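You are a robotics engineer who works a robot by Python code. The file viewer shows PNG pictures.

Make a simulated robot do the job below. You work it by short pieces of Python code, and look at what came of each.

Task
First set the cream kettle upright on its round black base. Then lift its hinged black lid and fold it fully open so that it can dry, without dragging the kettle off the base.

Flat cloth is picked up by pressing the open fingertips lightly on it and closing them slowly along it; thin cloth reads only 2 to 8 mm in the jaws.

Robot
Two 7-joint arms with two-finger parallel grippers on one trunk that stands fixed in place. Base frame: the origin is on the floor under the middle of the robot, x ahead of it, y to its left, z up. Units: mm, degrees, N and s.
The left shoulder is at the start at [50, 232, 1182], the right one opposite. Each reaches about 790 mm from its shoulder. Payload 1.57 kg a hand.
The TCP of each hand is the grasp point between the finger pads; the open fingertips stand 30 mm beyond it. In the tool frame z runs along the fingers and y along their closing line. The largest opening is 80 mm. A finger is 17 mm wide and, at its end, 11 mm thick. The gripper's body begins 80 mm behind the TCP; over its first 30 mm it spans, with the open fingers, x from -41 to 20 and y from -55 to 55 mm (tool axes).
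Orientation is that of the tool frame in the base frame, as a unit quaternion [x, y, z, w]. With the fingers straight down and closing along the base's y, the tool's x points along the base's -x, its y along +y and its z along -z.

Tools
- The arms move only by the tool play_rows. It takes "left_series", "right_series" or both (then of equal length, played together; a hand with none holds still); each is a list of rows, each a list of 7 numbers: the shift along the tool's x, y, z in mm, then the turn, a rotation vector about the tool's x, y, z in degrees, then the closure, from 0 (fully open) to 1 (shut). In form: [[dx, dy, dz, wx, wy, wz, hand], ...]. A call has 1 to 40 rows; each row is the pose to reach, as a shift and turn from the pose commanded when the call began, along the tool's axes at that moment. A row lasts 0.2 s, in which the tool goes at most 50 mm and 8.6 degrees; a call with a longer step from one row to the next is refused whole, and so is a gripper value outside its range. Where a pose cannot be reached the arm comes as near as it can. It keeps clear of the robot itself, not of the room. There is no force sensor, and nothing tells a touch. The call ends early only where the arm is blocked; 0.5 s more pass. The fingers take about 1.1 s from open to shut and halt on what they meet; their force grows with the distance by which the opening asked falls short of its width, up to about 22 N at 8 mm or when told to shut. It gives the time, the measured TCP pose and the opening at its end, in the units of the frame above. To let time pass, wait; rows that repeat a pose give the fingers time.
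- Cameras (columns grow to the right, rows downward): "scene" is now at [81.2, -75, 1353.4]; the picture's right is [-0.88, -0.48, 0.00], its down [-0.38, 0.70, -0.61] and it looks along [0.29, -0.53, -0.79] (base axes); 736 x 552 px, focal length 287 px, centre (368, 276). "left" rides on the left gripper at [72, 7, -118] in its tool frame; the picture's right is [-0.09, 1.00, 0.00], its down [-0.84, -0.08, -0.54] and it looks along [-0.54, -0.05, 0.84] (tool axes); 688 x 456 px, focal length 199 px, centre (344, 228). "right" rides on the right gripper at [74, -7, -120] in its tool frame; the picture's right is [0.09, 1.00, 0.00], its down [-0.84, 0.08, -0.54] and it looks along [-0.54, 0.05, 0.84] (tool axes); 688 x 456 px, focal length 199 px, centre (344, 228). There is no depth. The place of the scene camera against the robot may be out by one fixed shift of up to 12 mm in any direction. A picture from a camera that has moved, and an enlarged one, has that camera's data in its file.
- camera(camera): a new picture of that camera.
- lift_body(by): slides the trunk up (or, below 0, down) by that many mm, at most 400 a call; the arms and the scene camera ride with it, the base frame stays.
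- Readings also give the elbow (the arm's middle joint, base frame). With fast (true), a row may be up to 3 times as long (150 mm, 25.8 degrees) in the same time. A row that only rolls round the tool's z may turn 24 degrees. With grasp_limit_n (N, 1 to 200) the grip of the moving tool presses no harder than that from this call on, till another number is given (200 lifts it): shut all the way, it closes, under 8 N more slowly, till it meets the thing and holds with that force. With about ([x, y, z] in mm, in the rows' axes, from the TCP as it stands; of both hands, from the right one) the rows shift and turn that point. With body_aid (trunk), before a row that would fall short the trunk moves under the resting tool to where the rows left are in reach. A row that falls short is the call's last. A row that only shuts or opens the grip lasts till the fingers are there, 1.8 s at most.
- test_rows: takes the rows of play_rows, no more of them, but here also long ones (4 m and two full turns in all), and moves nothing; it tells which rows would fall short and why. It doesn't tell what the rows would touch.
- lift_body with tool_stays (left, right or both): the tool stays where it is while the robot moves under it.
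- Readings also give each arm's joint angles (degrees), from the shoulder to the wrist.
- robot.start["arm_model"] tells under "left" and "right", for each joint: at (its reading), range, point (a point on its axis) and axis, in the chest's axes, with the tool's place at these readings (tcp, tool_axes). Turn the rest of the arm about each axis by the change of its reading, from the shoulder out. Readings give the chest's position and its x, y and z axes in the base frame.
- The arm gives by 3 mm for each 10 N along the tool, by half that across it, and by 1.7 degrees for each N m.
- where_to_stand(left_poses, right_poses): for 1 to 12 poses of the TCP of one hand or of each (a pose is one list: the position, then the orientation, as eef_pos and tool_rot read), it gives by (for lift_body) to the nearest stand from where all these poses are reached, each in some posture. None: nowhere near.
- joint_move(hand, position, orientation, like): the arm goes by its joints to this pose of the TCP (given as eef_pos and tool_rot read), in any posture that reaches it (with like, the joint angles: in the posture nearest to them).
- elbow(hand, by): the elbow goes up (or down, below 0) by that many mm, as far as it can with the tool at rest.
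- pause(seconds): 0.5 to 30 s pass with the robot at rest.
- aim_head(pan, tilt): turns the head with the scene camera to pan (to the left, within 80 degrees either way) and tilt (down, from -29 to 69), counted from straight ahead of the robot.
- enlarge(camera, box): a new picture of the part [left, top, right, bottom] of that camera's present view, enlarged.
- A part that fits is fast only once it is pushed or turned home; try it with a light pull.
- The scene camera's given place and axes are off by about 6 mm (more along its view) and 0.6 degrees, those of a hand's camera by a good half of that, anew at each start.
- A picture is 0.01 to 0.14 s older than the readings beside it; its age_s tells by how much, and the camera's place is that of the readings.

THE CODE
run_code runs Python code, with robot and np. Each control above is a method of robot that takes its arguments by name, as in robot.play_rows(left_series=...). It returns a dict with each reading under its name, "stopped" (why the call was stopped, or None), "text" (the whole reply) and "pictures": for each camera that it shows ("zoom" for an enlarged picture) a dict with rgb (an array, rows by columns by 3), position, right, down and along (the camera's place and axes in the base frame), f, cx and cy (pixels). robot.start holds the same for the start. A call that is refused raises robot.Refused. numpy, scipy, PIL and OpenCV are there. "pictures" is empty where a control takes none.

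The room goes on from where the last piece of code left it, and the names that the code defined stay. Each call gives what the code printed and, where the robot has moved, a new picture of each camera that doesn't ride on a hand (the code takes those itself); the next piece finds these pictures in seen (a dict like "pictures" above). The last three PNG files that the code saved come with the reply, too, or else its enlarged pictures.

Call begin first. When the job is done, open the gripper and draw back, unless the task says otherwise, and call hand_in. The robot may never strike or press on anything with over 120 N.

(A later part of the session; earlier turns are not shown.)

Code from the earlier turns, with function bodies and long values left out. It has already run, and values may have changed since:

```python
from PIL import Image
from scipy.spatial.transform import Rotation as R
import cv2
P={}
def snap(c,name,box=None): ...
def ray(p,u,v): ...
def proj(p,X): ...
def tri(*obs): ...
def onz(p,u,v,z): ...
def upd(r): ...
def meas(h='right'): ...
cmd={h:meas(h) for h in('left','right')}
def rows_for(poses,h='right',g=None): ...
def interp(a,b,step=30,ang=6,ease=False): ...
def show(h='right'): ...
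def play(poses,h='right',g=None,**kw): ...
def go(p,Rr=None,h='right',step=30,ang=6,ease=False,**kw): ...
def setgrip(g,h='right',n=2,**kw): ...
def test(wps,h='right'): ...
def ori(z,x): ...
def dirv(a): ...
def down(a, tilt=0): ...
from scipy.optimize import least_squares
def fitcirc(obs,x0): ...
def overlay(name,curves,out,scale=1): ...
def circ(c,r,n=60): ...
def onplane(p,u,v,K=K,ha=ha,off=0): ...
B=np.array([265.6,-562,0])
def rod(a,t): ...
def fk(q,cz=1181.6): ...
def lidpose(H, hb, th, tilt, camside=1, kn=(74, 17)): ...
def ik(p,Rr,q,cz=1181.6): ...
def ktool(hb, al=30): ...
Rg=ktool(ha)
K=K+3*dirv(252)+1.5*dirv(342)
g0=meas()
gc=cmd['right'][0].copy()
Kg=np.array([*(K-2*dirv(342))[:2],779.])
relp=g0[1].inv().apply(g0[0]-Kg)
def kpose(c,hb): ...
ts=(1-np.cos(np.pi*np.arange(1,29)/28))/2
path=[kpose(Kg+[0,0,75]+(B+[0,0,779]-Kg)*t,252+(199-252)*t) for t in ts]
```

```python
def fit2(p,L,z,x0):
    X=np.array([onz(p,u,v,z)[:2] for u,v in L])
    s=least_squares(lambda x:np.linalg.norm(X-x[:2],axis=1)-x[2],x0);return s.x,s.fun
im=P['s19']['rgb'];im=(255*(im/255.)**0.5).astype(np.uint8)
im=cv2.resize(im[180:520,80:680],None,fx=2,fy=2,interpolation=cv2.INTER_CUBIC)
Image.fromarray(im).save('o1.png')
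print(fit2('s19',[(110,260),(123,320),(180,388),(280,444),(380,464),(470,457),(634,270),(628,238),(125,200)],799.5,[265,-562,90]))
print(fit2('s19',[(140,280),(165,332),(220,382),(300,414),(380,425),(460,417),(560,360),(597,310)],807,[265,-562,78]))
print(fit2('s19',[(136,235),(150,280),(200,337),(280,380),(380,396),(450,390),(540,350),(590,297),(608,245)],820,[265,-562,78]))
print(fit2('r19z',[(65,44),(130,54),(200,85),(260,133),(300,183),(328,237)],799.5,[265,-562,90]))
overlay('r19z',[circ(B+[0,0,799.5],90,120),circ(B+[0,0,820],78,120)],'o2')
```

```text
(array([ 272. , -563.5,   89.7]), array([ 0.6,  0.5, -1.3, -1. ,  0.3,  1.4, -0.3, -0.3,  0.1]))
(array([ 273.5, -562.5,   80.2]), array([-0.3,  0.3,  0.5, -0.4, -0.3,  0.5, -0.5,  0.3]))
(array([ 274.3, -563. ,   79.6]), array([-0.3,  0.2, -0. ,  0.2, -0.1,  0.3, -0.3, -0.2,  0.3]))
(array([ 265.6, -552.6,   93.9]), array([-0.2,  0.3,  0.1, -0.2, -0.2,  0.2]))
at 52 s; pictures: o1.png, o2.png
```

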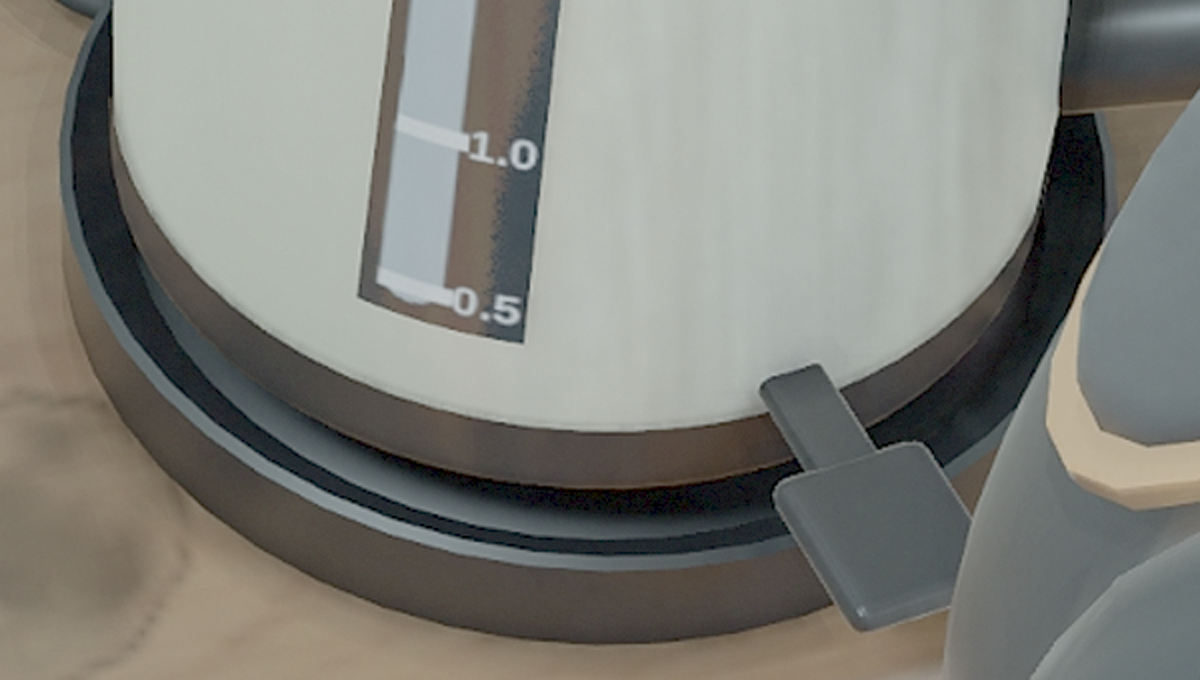

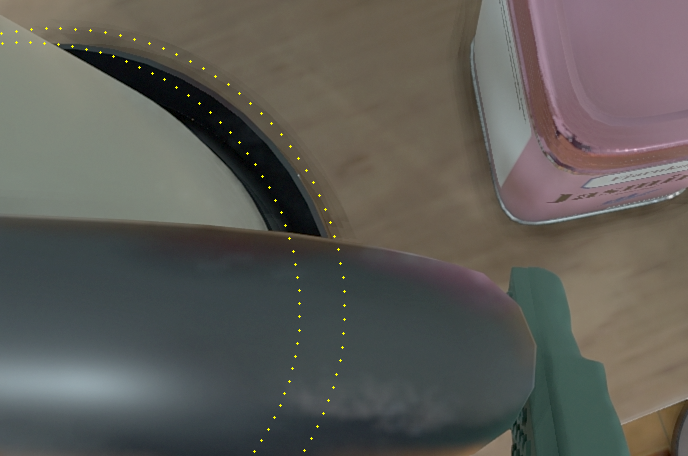

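```python
Bc=B+[-2.2,-1,0]
ims=[]
for z in (805,797,793,790):
    go(*kpose(Bc+[0,0,z],199),step=3)
    ims.append(snap('scene','s20',[345,215,441,287])['rgb'][180:520,80:680])
Image.fromarray((255*(np.vstack([np.hstack(ims[:2]),np.hstack(ims[2:])])/255.)**0.6).astype(np.uint8)).save('o1.png')
snap('right','r20')
```

```text
right pos [ 149.8 -600.3  916.6] err [1.8 1.2 1.1] rot err [ 0.1 -0.1  0.2] w 24.1 J [33.1, 130.4, -88.2, 128.2, -139.3, 35.1, 112.1] elbow [-46.3, -467.1, 1331.8] chest z 1184.5 t 52.2
right pos [ 149.3 -601.6  907.6] err [ 1.3 -0.1  0.1] rot err [ 0.2 -0.2  0.2] w 24.1 J [34.4, 128.8, -89.8, 127.6, -141.1, 35.9, 113.1] elbow [-41.7, -474.9, 1324.4] chest z 1184.5 t 53.2
right pos [ 148.5 -599.6  905.6] err [0.5 1.9 2.1] rot err [-0.  -0.6  0.3] w 24.1 J [35.4, 128.5, -90.9, 127.4, -142.5, 35.7, 113.8] elbow [-45.2, -472.0, 1320.8] chest z 1184.6 t 53.8
right pos [ 146.2 -599.2  905. ] err [-1.8  2.3  4.5] rot err [ 0.3 -0.5  0.1] w 23.2 J [35.7, 128.4, -91.4, 127.4, -142.9, 35.7, 114.0] elbow [-50.6, -475.2, 1320.3] chest z 1185.3 t 54.4
at 54 s; pictures: scene, s20.png, o1.png, r20.png
```

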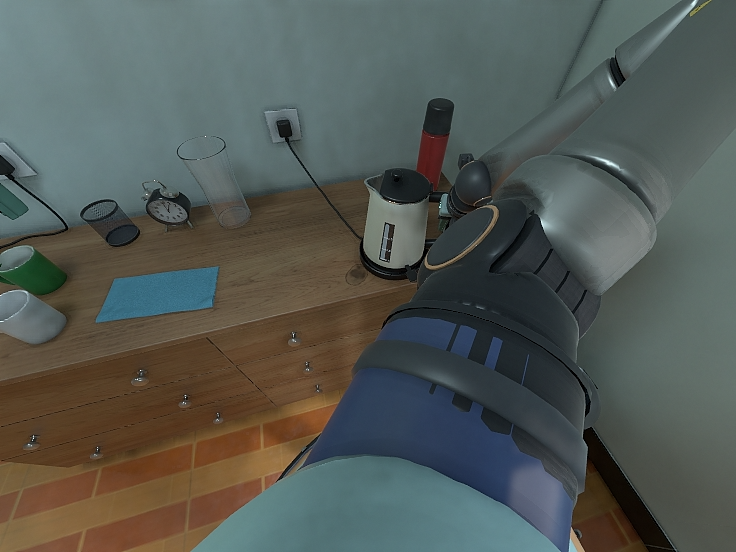

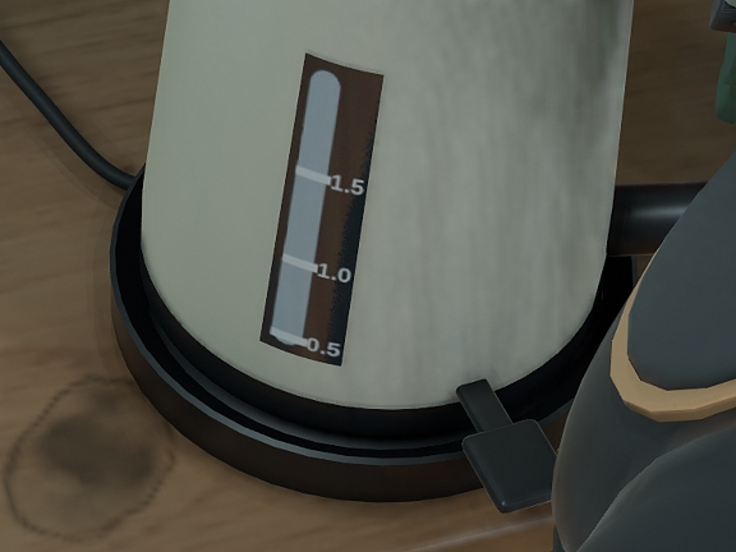

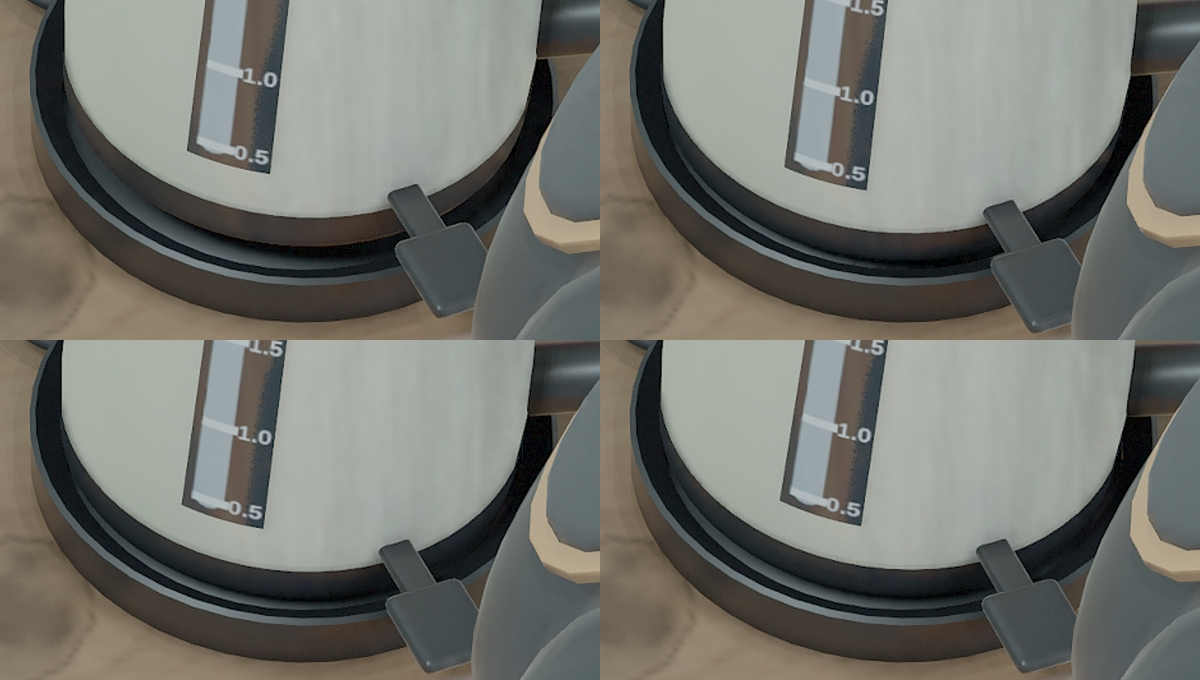

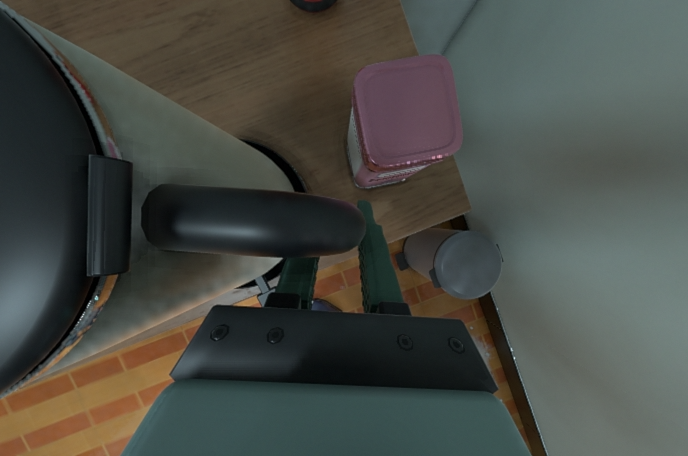

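```python
go(*kpose(Bc+[0,0,795],199),step=3)
a=snap('scene','s21',[345,215,441,287])['rgb'][180:520,80:680]
setgrip(0.66,n=2)
setgrip(0.48,n=2)
b=snap('scene','s22',[345,215,441,287])['rgb'][180:520,80:680]
Image.fromarray((255*(np.hstack([a,b])/255.)**0.6).astype(np.uint8)).save('o1.png')
snap('right','r22')
```

```text
right pos [ 147.8 -600.4  906.2] err [-0.2  1.1  0.7] rot err [ 0.3 -0.   0.1] w 23.2 J [34.6, 128.7, -90.1, 127.4, -141.2, 35.8, 112.9] elbow [-47.4, -475.4, 1325.3] chest z 1186.1 t 55.7
right pos [ 147.4 -600.6  907. ] err [-0.6  0.9  1.5] rot err [ 0.3 -0.   0.1] w 27.7 J [34.6, 128.5, -90.1, 127.1, -141.1, 35.7, 112.8] elbow [-44.7, -474.1, 1324.5] chest z 1184.7 t 56.9
right pos [ 148.  -601.8  907. ] err [-0.  -0.3  1.5] rot err [ 0.3 -0.   0.1] w 41.8 J [34.8, 128.5, -90.3, 127.3, -141.3, 35.8, 112.9] elbow [-47.8, -474.5, 1324.9] chest z 1184.7 t 57.7
at 58 s; pictures: scene, s22.png, o1.png, r22.png
```

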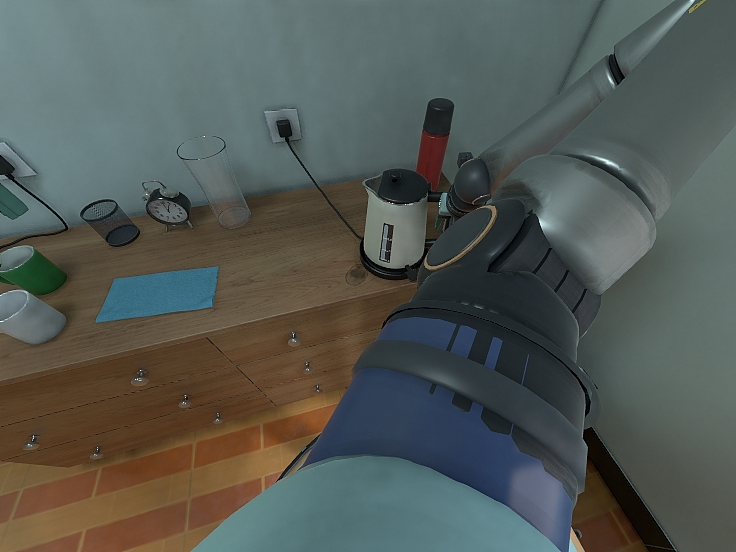

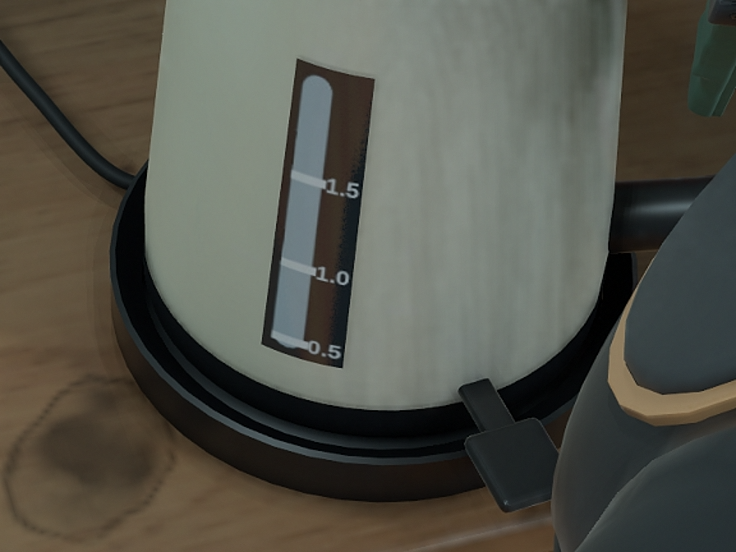

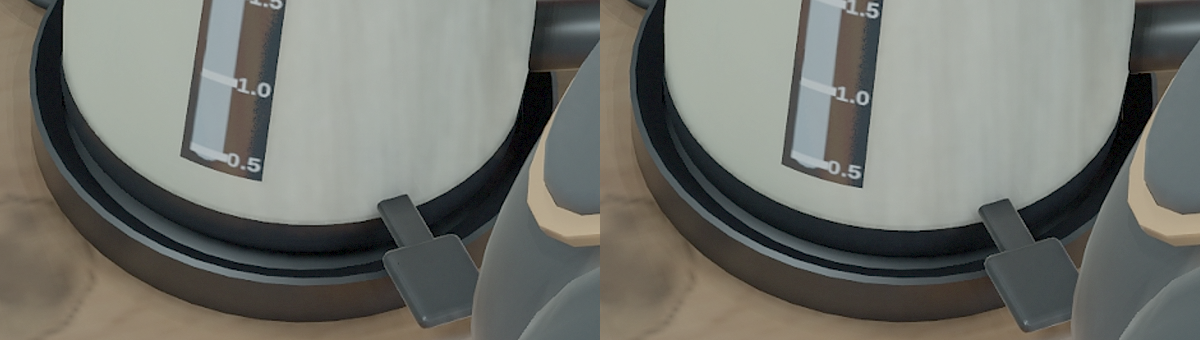

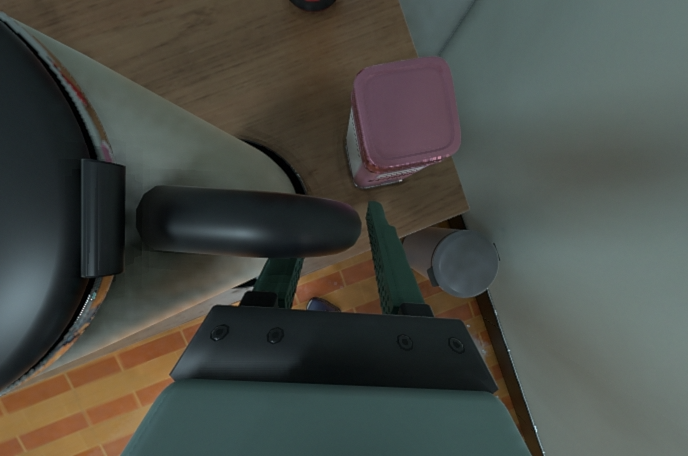

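```python
p,Rr=cmd['right']
p1=p-Rr.apply([0,0,95]);p2=p1+[0,0,90]
test([(p1,Rr),(p2,Rr),(p2+[60,-30,30],down(-90))])
go(p1,Rr,step=15)
snap('right','r23')
```

```text
every row is in reach
right pos [ 134.4 -555.1  988. ] err [0.7 1.2 0.2] rot err [ 0.1 -0.   0.2] w 41.8 J [47.2, 146.8, -82.4, 141.3, -118.6, 46.0, 90.4] elbow [-120.6, -410.3, 1342.0] chest z 1179.9 t 59.7
at 60 s; pictures: scene, r23.png
```

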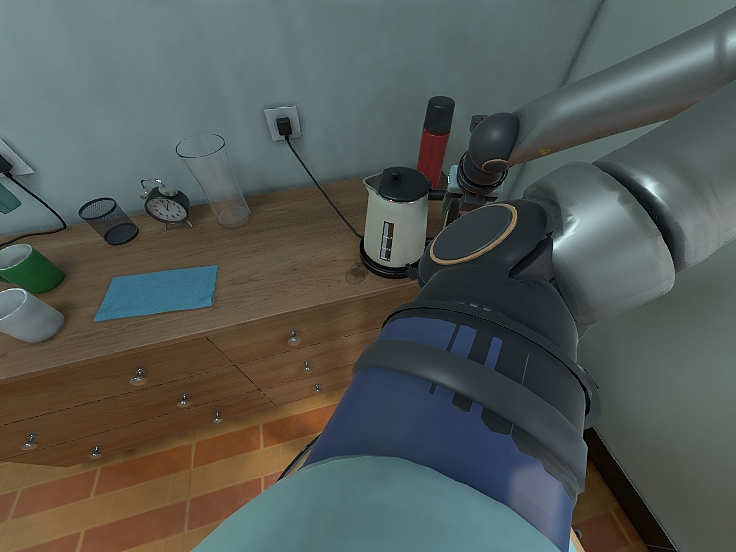

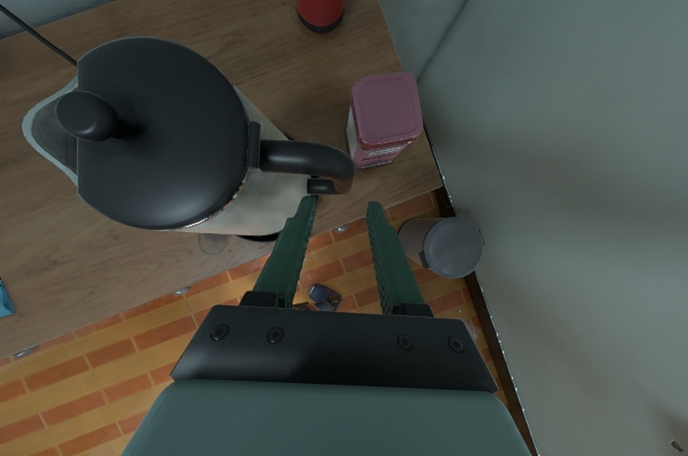

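```python
go(p2+[10,-20,0],Rr,step=25)
test([(np.array([266,-630,1085]),down(-80))])
go([266,-630,1085],down(-80),step=25)
snap('right','r24')
u,v=proj('r24',B+[0,0,880]);print(u,v)
snap('right','r24z',[int(u-120),int(v-75),int(u+120),int(v+85)])
snap('scene','s24',[330,160,490,280])
```

```text
right pos [ 143.5 -575.5 1077.6] err [-0.2  0.8 -0.2] rot err [0.1 0.  0. ] w 41.8 J [73.6, 144.7, -66.8, 133.7, -98.3, 77.8, 65.5] elbow [-168.7, -418.7, 1253.6] chest z 1179.6 t 61.1
every row is in reach
right pos [ 266.  -630.5 1086.6] err [ 0.  -0.5  1.6] rot err [ 0.2 -0.1 -0.2] w 41.8 J [57.5, 103.3, -44.1, 80.3, -84.9, 105.1, 60.8] elbow [11.9, -525.0, 1219.3] chest z 1179.4 t 62.8
333.0072914626316 193.84113396778625
at 63 s; pictures: scene, r24.png, r24z.png, s24.png
```

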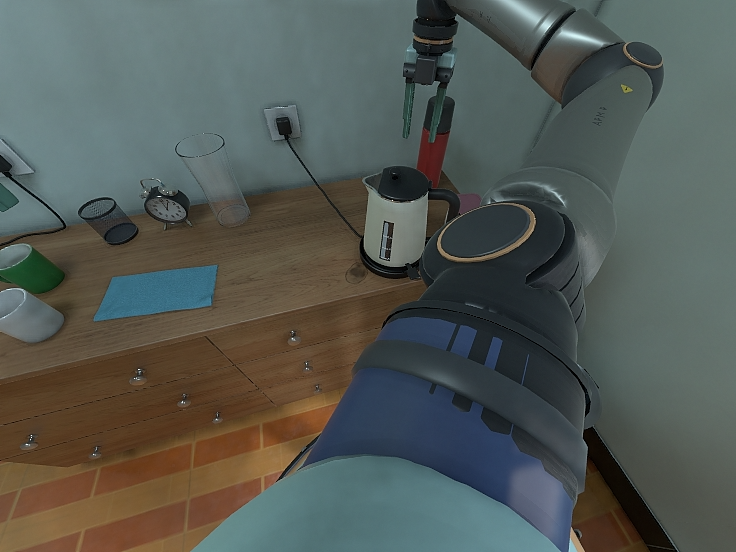

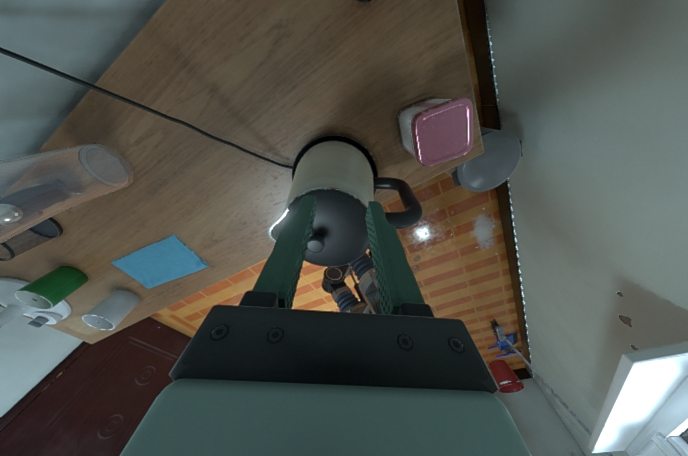

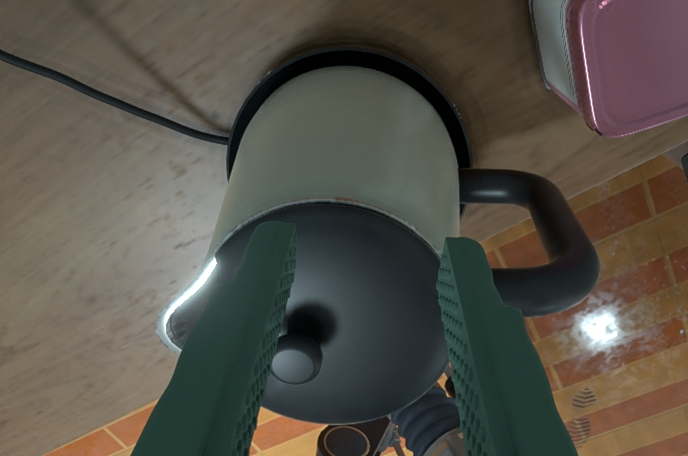

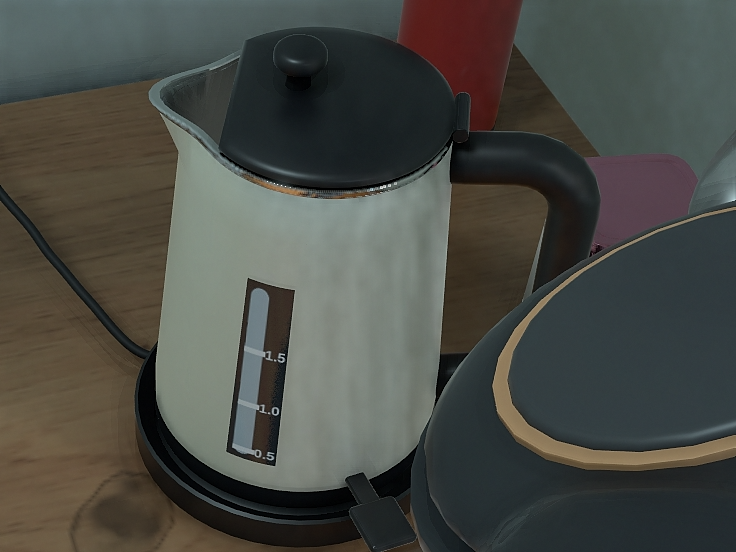

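```python
snap('right','r24f',[283,125,385,193])
P['r24f']['rgb']=(255*(P['r24f']['rgb']/255.)**0.5).astype(np.uint8)
go([240,-490,1085],down(-71),step=25)
snap('right','r25')
u,v=proj('r25',B+[-20,-5,1000]);print(u,v)
snap('right','r25z',[int(u-135),max(0,int(v-90)),int(u+135),max(0,int(v-90))+180])
go([350,-535,1075],down(19),step=25)
snap('right','r26')
u,v=proj('r26',B+[0,0,880]);print(u,v)
snap('right','r26z',[int(u-120),int(v-75),int(u+120),int(v+85)])
Image.fromarray(P['r24f']['rgb']).save('o1.png')
Image.fromarray((255*(P['r25z']['rgb']/255.)**0.7).astype(np.uint8)).save('o2.png')
Image.fromarray((255*(P['r26z']['rgb']/255.)**0.6).astype(np.uint8)).save('o3.png')
```

```text
right pos [ 239.2 -489.3 1086.5] err [-0.8  0.7  1.5] rot err [ 0.1  0.2 -0. ] w 41.8 J [66.5, 113.1, -51.3, 116.6, -74.1, 101.0, 79.2] elbow [-36.7, -508.6, 1239.8] chest z 1184.9 t 64.6
373.34332282246606 100.94626283460195
right pos [ 349.7 -535.5 1075.8] err [-0.3 -0.5  0.8] rot err [0.1 0.  0.2] w 41.8 J [63.9, 87.0, -43.3, 89.9, -91.2, 110.6, -17.1] elbow [81.8, -526.6, 1186.6] chest z 1184.9 t 67.9
338.4725178940986 208.4198853105742
at 68 s; pictures: scene, o1.png, o2.png, o3.png
```

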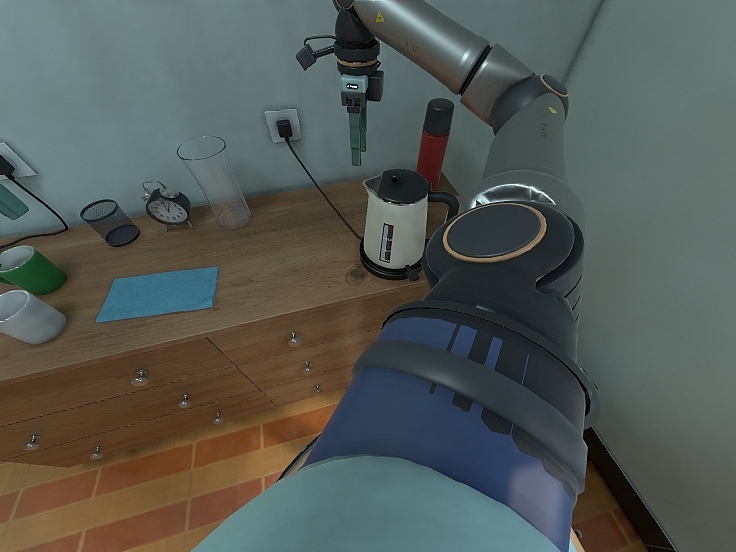

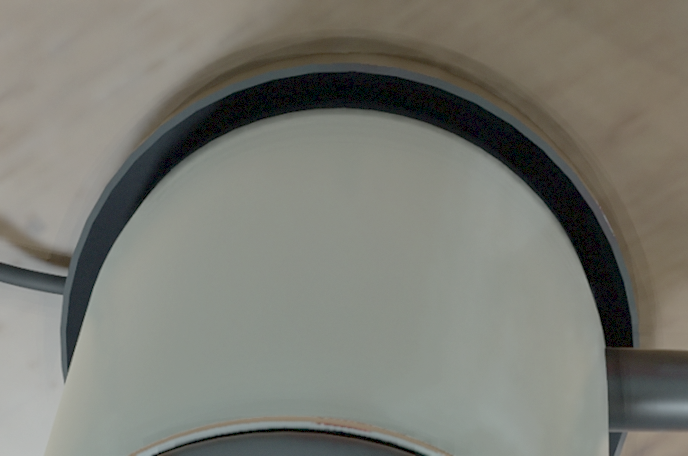

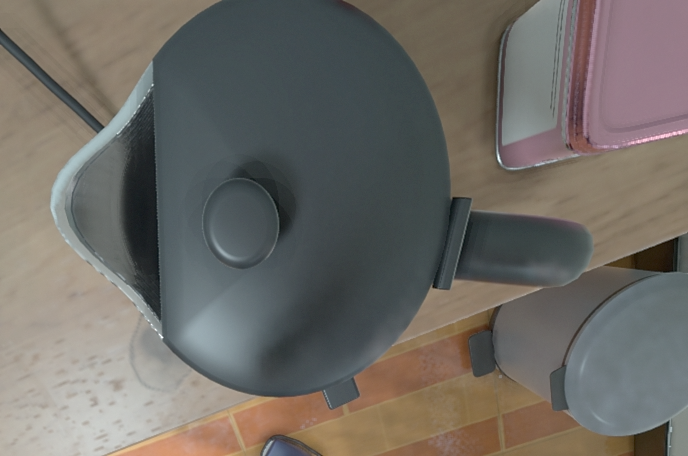

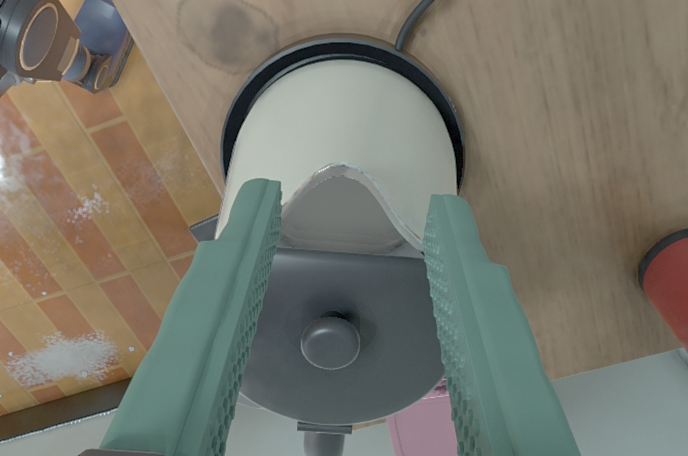

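```python
print('knob top',tri(('r24z',295,361),('r25z',239,223),('r26z',331,345),('r23',82,114)))
print('hinge far(-y)',tri(('r25z',462,198),('r26z',351,428),('r23',254,123),('r22',103,162)))
print('hinge near(+y)',tri(('r25z',443,288),('r26z',298,426),('r23',252,168),('r22',103,276)))
print('corner far',tri(('r24z',216,258),('r25z',154,62),('r23',77,62)))
print('corner near',tri(('r25z',163,337),('r23',78,188)))
print('spout',tri(('r24z',157,326),('r25z',51,205),('r26z',338,164),('r23',23,127)))
print('base',fit2('r24f',[(62,340),(75,255),(130,160),(220,90),(340,64),(460,88),(560,160),(620,255),(638,330)],800,[265,-562,90]))
print('kettle',fit2('r24f',[(110,250),(160,180),(240,126),(340,108),(440,128),(520,180),(575,250)],810,[265,-562,80]))
print('base',fit2('r26z',[(221,160),(232,105),(275,56),(340,34),(400,50),(445,95),(465,160)],800,[265,-562,90]))
print('kettle',fit2('r26z',[(240,130),(270,85),(310,64),(345,59),(400,78),(440,115)],810,[265,-562,80]))
Image.fromarray(cv2.resize(P['r23']['rgb'][20:250,10:370],None,fx=3,fy=3,interpolation=cv2.INTER_CUBIC)).save('o1.png')
```

```text
knob top (array([ 277.7, -554.2, 1020.1]), [0.2, 1.1, 0.9, 1.1])
hinge far(-y) (array([ 212.3, -591.6,  995.9]), [0.7, 1.0, 0.9, 0.8])
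hinge near(+y) (array([ 202.7, -565.9,  996.3]), [0.7, 1.3, 1.6, 0.8])
corner far (array([ 318.7, -580.4,  996.4]), [0.4, 0.8, 0.6])
corner near (array([ 292.7, -509.1,  996.7]), [1.3, 1.3])
spout (array([ 340.8, -531.7,  991.1]), [2.6, 1.2, 2.8, 1.0])
base (array([ 264.1, -556.4,   90.4]), array([ 0. , -0. , -0.3,  0.3,  0.1,  0.1, -0.3, -0.1,  0.2]))
kettle (array([ 265.5, -557.7,   79.1]), array([ 0. , -0.1,  0.2, -0. ,  0. , -0.2,  0.1]))
base (array([ 264.5, -558.1,   89.6]), array([ 0.6, -0.8, -0.7,  1.4,  0.5, -1.5,  0.5]))
kettle (array([ 263.1, -559.5,   78.8]), array([-0.3,  0.2,  0.1,  0.6, -1.2,  0.6]))
at 68 s; pictures: o1.png
```

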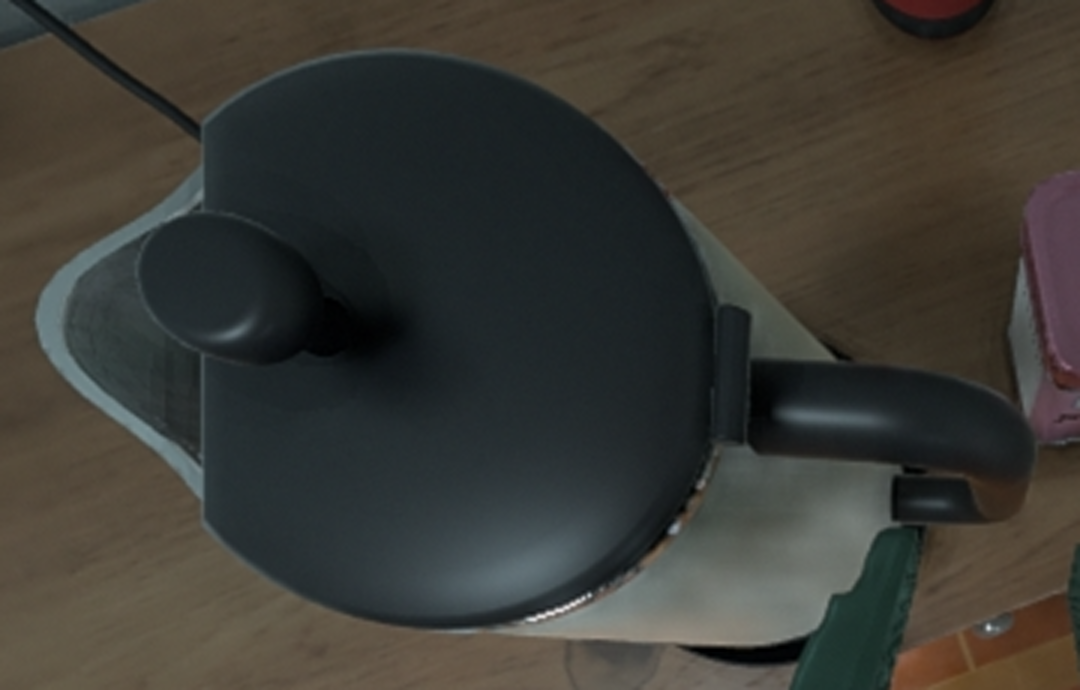

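```python
H=np.array([205.8,-580.2,995.]);hb=200
def lidpose(th,tilt,back=0,kn=(74.3,21),depth=23):
    e=dirv(hb);z=np.array([0,0,1.]);t=np.radians(th)
    k=H+kn[0]*(-e*np.cos(t)+z*np.sin(t))+kn[1]*(e*np.sin(t)+z*np.cos(t))
    a=np.radians(tilt);tz=-(e*np.sin(a)+z*np.cos(a));tx=-(e*np.cos(a)-z*np.sin(a))
    return k-tz*(depth+back),ori(tz,tx)
t0=-35
test([lidpose(0,t0,40)]+[lidpose(th,t0+th) for th in range(0,121,10)])
go(*lidpose(0,t0,35),step=15,ang=5)
snap('right','r27z',[254,150,434,270])
snap('scene','s27',[330,130,450,220])
```

```text
right hand would fall short: row 1, 2, 3, 4, 5, 6, 7, 8, 9, 10, 11, 12, 13, 14 (row 1: joint 3, 6 at its end (1 is at the shoulder); short by 8.0 mm and 5.0 degrees; another posture of the arm reaches the last pose; with body_aid the robot looks for a place from which the rows are in reach)
right pos [ 314.4 -542.5 1063.8] err [7.5 0.9 0.3] rot err [ 1.6 -4.2 -0.3] w 41.8 J [143.0, 70.3, -147.6, 83.1, -82.4, 115.1, -17.6] elbow [128.0, -504.9, 1259.4] chest z 1183.5 t 70.2
at 70 s; pictures: scene, r27z.png, s27.png
```

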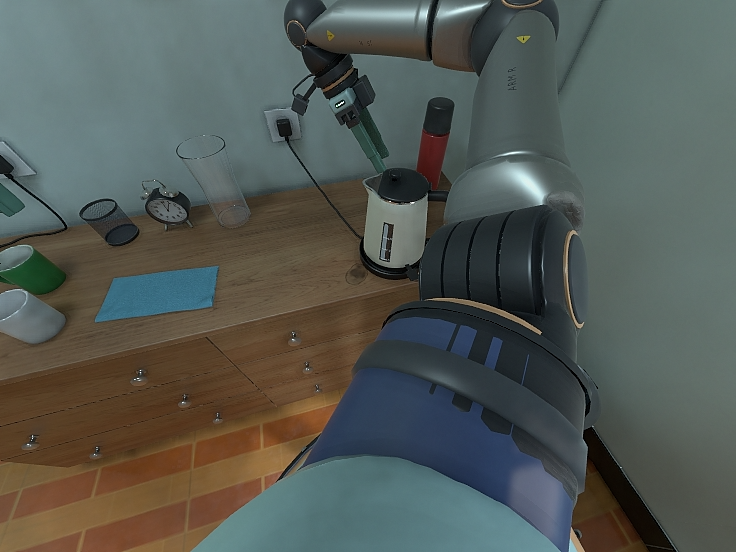

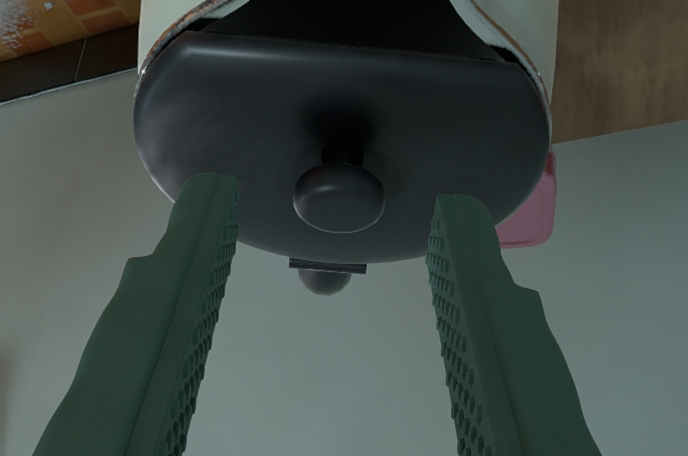

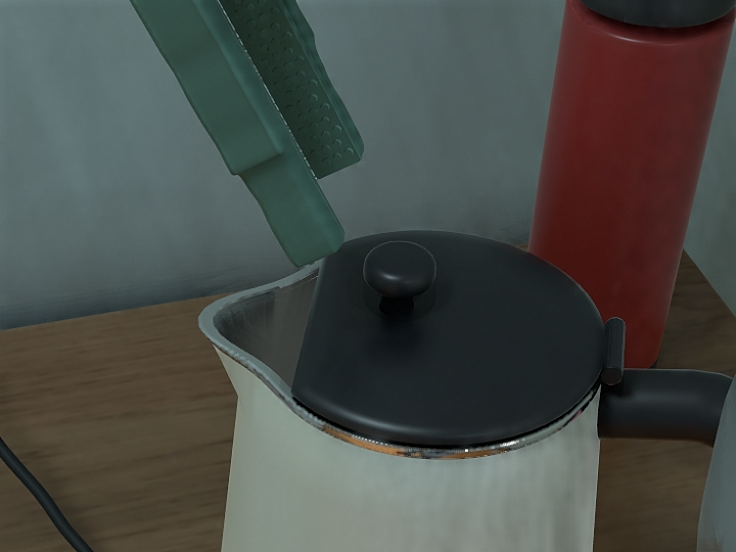

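```python
cmd['right']=meas()
```

```text
at 70 s; pictures: none, as the robot has not moved
```

```python
for cz in (1183,1225,1265):
  for t0 in (-15,-25):
    q=np.array([64,100,-55,90,-80,105,-17.]);out=[]
    for th in range(0,111,15):
        q,e,m,Q=ik(*lidpose(th,t0+th),q,cz);out.append(f'{th}:{m:.0f}'+('' if e<2 else f'(X{e:.0f})'))
        if th in(0,45,105): out.append(str(np.round(q).astype(int).tolist()))
    print(cz,t0,' '.join(out))
```

```text
1183 -15 0:21 [10, 111, -19, 96, -76, 94, -21] 15:30 30:27 45:20 [91, 127, -75, 103, -67, 84, -42] 60:13 75:6 90:4 105:10 [83, 137, -117, 81, 16, 82, -120]
1183 -25 0:23 [-12, 120, -9, 92, -69, 92, -22] 15:28 30:28 45:23 [76, 124, -66, 103, -67, 85, -38] 60:16 75:9 90:4 105:6 [82, 141, -108, 84, 3, 76, -110]
1225 -15 0:15 [31, 98, -35, 97, -88, 100, -18] 15:34 30:28 45:19 [99, 128, -85, 105, -72, 81, -43] 60:10 75:6 90:12 105:18 [77, 129, -128, 76, 28, 87, -133]
1225 -25 0:2 [112, 87, -113, 92, -96, 113, -16] 15:12 30:31 45:24 [85, 123, -77, 105, -73, 82, -38] 60:15 75:7 90:6 105:10 [82, 137, -117, 81, 8, 77, -120]
1265 -15 0:22 [25, 98, -37, 97, -89, 93, -17] 15:35 30:27 45:18 [88, 129, -90, 105, -67, 67, -49] 60:11 75:13 90:21 105:14 [96, 132, -133, 71, 14, 85, -128]
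1265 -25 0:9 [100, 87, -108, 92, -96, 106, -16] 15:20 30:34 45:23 [92, 124, -88, 106, -78, 79, -39] 60:13 75:9 90:14 105:18 [73, 127, -129, 77, 26, 81, -136]
at 70 s; pictures: none, as the robot has not moved
```

```python
t0=-15
go(*lidpose(0,t0,65),step=15,ang=5)
r=upd(robot.lift_body(by=75));print(r['text'])
cmd['right']=meas();cmd['left']=meas('left')
p,Rr=lidpose(0,t0,110)
r=upd(robot.joint_move(hand='right',position=list(map(float,p)),orientation=list(map(float,Rr.as_quat())),like=[35,105,-40,95,-80,98,-17]));print(r['stopped'])
cmd['right']=(p,Rr);show()
test([lidpose(0,t0,40)]+[lidpose(th,t0+th) for th in range(0,116,5)])
```

```text
right pos [ 312.8 -541.1 1066.9] err [ 15.8   5.9 -34.1] rot err [-5.2 13.4 -0.2] w 41.8 J [144.2, 71.3, -147.3, 84.0, -83.1, 115.3, -17.3] elbow [127.1, -508.5, 1258.2] chest z 1183.5 t 70.7
time: 72.1
left_eef_pos: [343.8, -44.7, 1340.3]
left_tool_rot: [0.0, 1.0, 0.0, -0.001]
left_gripper_width: 79.9
left_joint angles: [123.2, -0.8, -73.5, 70.6, 118.6, -113.5, 82.4]
left_elbow: [293.4, 208.8, 1430.0]
right_eef_pos: [314.4, -540.4, 1140.4]
right_tool_rot: [0.953, 0.165, -0.25, 0.045]
right_gripper_width: 41.8
right_joint angles: [143.2, 71.6, -146.5, 84.0, -83.3, 115.2, -17.1]
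right_elbow: [124.1, -507.3, 1334.3]
trunk travel left (down, up): [-429.0, 13.0]
chest position: [-0.4, 0.0, 1260.9]
chest axes: [[1.0, 0.0, -0.0003], [0.0, 1.0, 0.0002], [0.0003, -0.0002, 1.0]]
head pan, tilt: [-61.3, 52.5]
None
right pos [ 307.4 -542.3 1144.3] err [-0.6  0.7 -0.2] rot err [ 0.2  0.2 -0. ] w 41.8 J [-2.7, 111.9, -2.9, 91.0, -73.2, 98.5, -20.1] elbow [74.0, -505.6, 1367.8] chest z 1259.9 t 77.3
every row is in reach
at 77 s; pictures: scene
```

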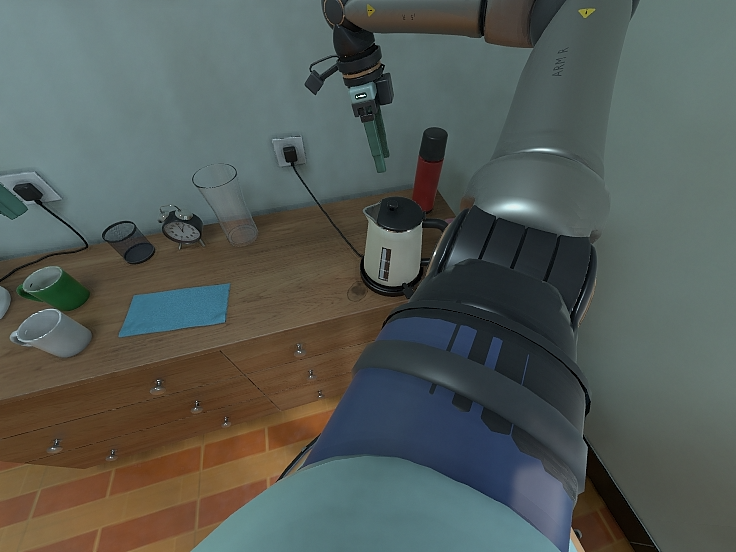

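```python
go(*lidpose(0,t0,22),step=15)
snap('right','r28z',[284,160,404,240])
u,v=proj(snap('scene','tmp'),[262,-560,1020]);
snap('scene','s28',[int(u-48),int(v-40),int(u+48),int(v+32)])
p,Rr=meas()
tips=np.array([p+Rr.apply([x,y,30]) for x in(-8.5,8.5) for y in(-20.9,20.9)])
print(proj('r28z',tips))
kc=H-74.3*dirv(hb)+[0,0,21]
overlay('r28z',[circ(kc,12,24),circ(kc+[0,0,5],8,16),tips],'o1')
```

```text
right pos [ 287.8 -551.7 1058.9] err [ 1.2 -0.9 -0.6] rot err [ 0.2  0.1 -0.2] w 41.8 J [4.3, 105.6, -19.3, 95.9, -80.2, 88.5, -18.4] elbow [65.5, -515.7, 1332.8] chest z 1260.0 t 79.0
[[199.4 290.8]
 [475.5 312.9]
 [201.9 185.1]
 [493.5 209.7]]
at 79 s; pictures: scene, tmp.png, s28.png, o1.png
```

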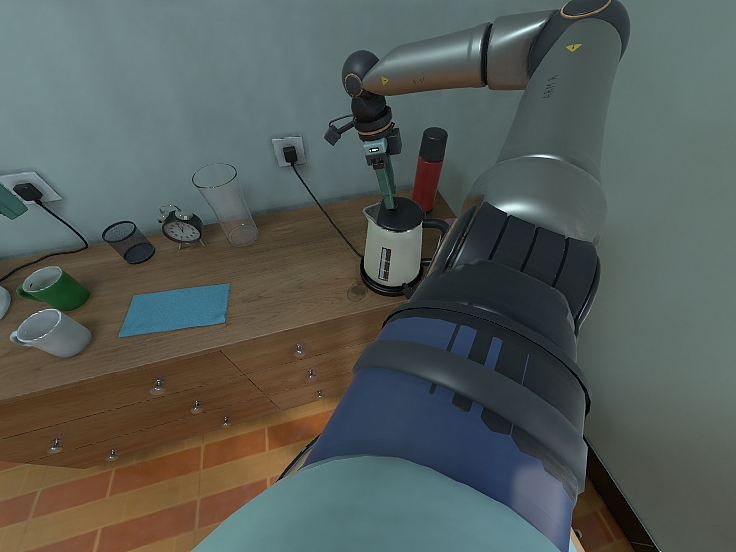

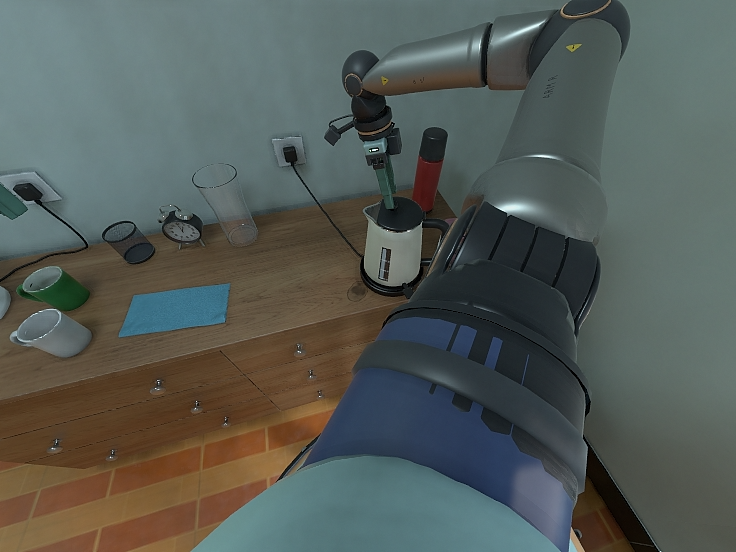

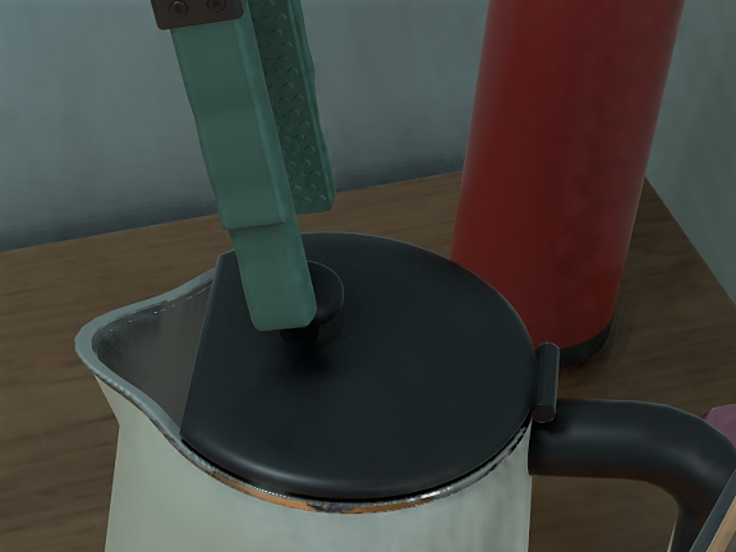

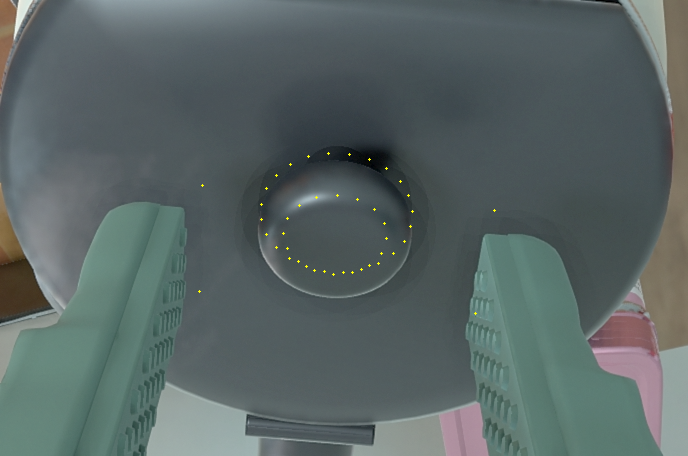

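```python
H=H+1.5*dirv(290)
go(*lidpose(0,t0,0),step=6)
a=snap('right','r29z',[284,160,404,240])['rgb']
setgrip(1.0,n=5,grasp_limit_n=9)
b=snap('right','r30z',[284,160,404,240])['rgb']
Image.fromarray((255*(np.vstack([a,b])/255.)**0.7).astype(np.uint8)).save('o1.png')
snap('scene','s30',[300,175,476,307])
```

```text
right pos [ 282.6 -555.9 1037.7] err [ 0.9 -1.7 -0.5] rot err [ 0.1  0.2 -0.2] w 41.8 J [4.6, 104.9, -23.0, 96.3, -81.3, 85.1, -18.4] elbow [62.5, -517.5, 1333.0] chest z 1259.9 t 80.2
right pos [ 282.6 -555.8 1037.7] err [ 0.9 -1.6 -0.5] rot err [ 0.1  0.2 -0.2] w 23.4 J [4.6, 104.9, -23.0, 96.3, -81.3, 85.1, -18.4] elbow [62.5, -517.5, 1333.0] chest z 1259.9 t 82.4
at 82 s; pictures: scene, r30z.png, o1.png, s30.png
```

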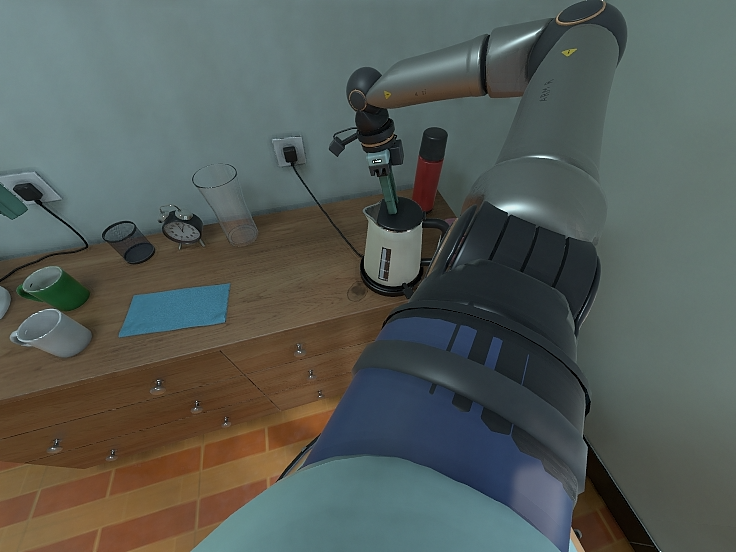

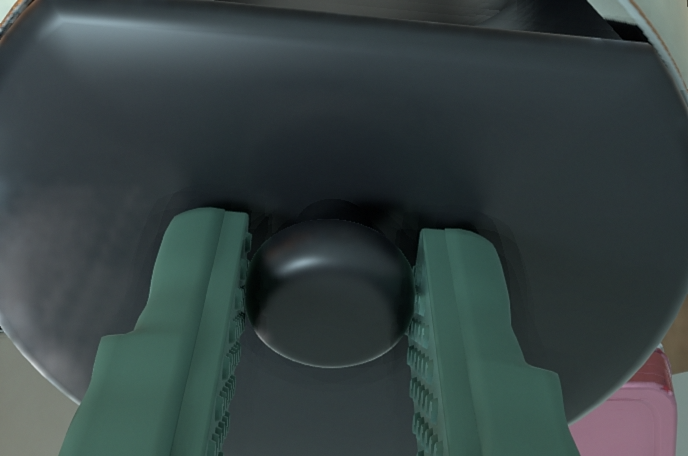

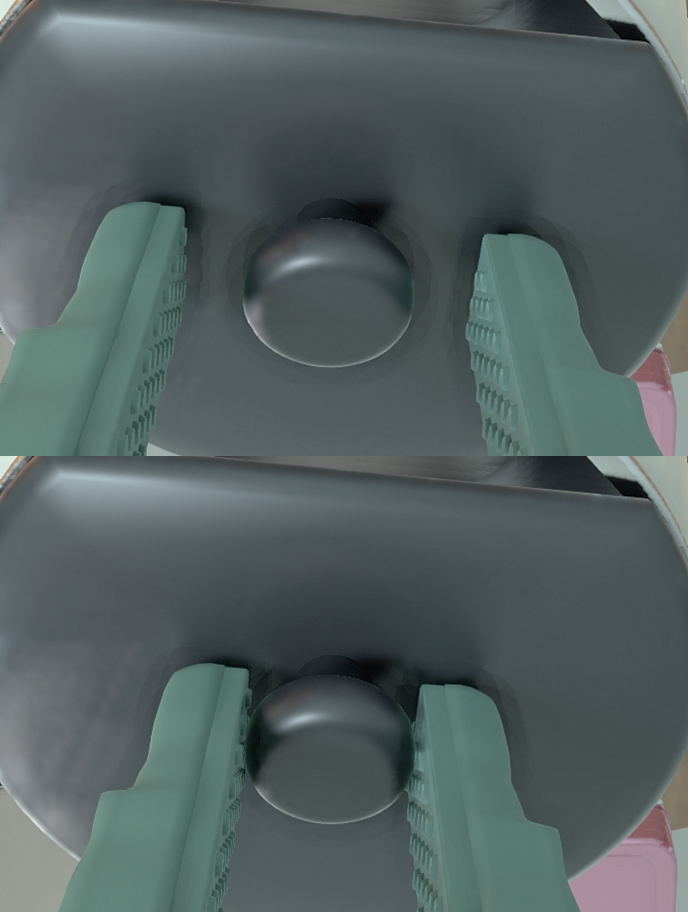

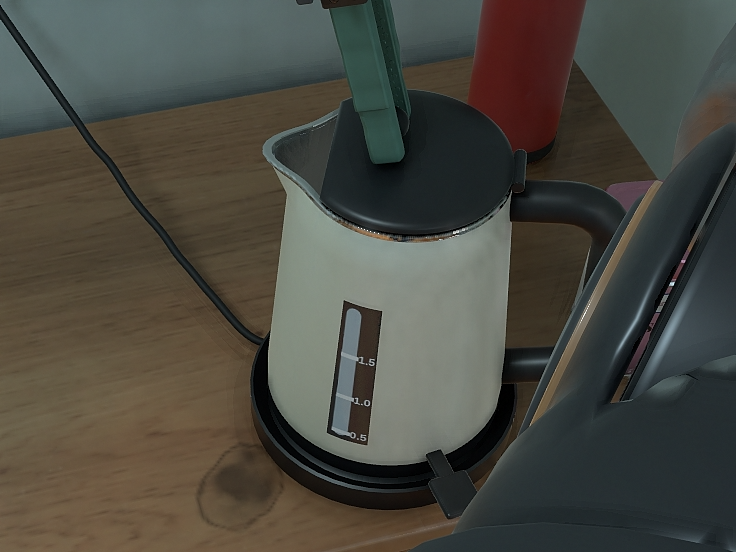

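```python
def arc(a,b,step=2.5):
    n=int(np.ceil(abs(b-a)/step))
    return [lidpose(th,t0+th) for th in np.linspace(a,b,n+1)[1:]]
def kview(name):
    s=robot.camera(camera='scene')['pictures']['scene']
    u,v=proj(s,[255,-563,945]);return snap('scene',name,[int(u-100),int(v-80),int(u+100),int(v+70)])
play(arc(0,25,2))
kview('s31');snap('right','r31')
```

```text
right pos [ 256.3 -563.2 1068.1] err [-1.2 -0.2  0. ] rot err [-0.1 -0.2 -0.1] w 23.4 J [34.6, 123.3, -59.9, 105.2, -60.2, 57.1, -38.6] elbow [-26.6, -486.0, 1386.4] chest z 1259.9 t 85.4
at 85 s; pictures: scene, s31.png, r31.png
```

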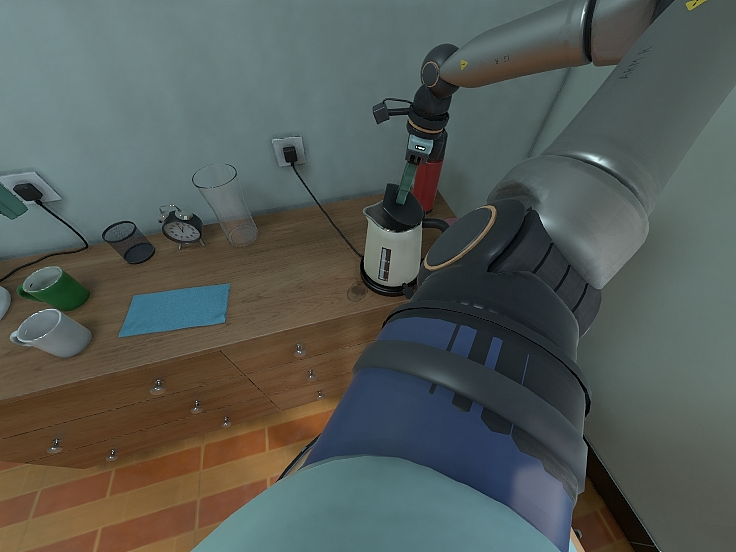

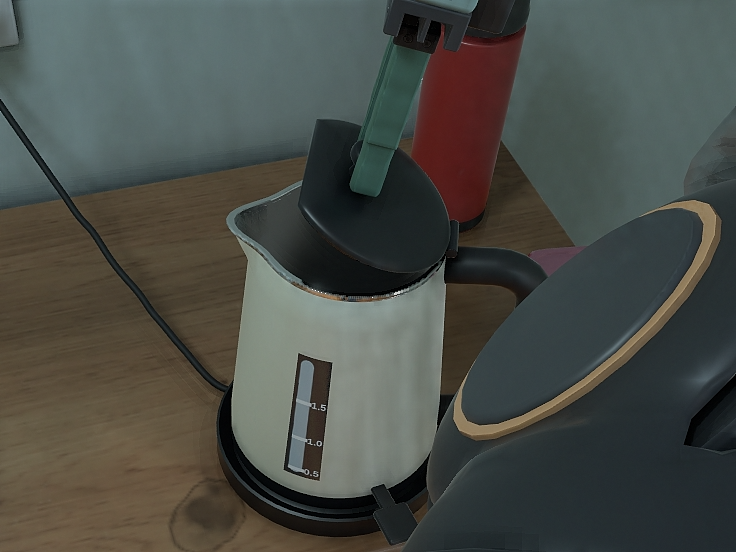

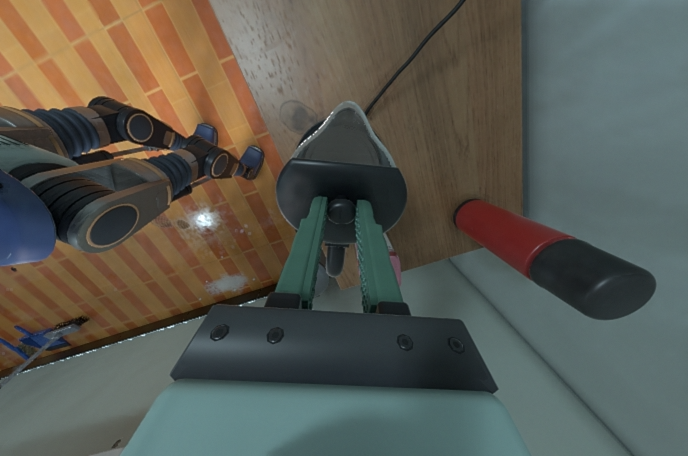

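```python
print(onz('s30',263,150,996),onz('s31',226,219,996))
test(arc(25,110,5))
play(arc(25,60,2))
kview('s32');snap('right','r32')
```

```text
[ 344.2 -529.9  996. ] [ 345.7 -530.7  996. ]
every row is in reach
right pos [ 208.6 -579.7 1085.1] err [-0.3  1.  -1. ] rot err [ 0.  -0.   0.1] w 23.4 J [73.8, 135.6, -93.8, 100.7, -34.7, 54.7, -78.3] elbow [-139.4, -452.5, 1314.0] chest z 1260.0 t 89.3
at 89 s; pictures: scene, s32.png, r32.png
```

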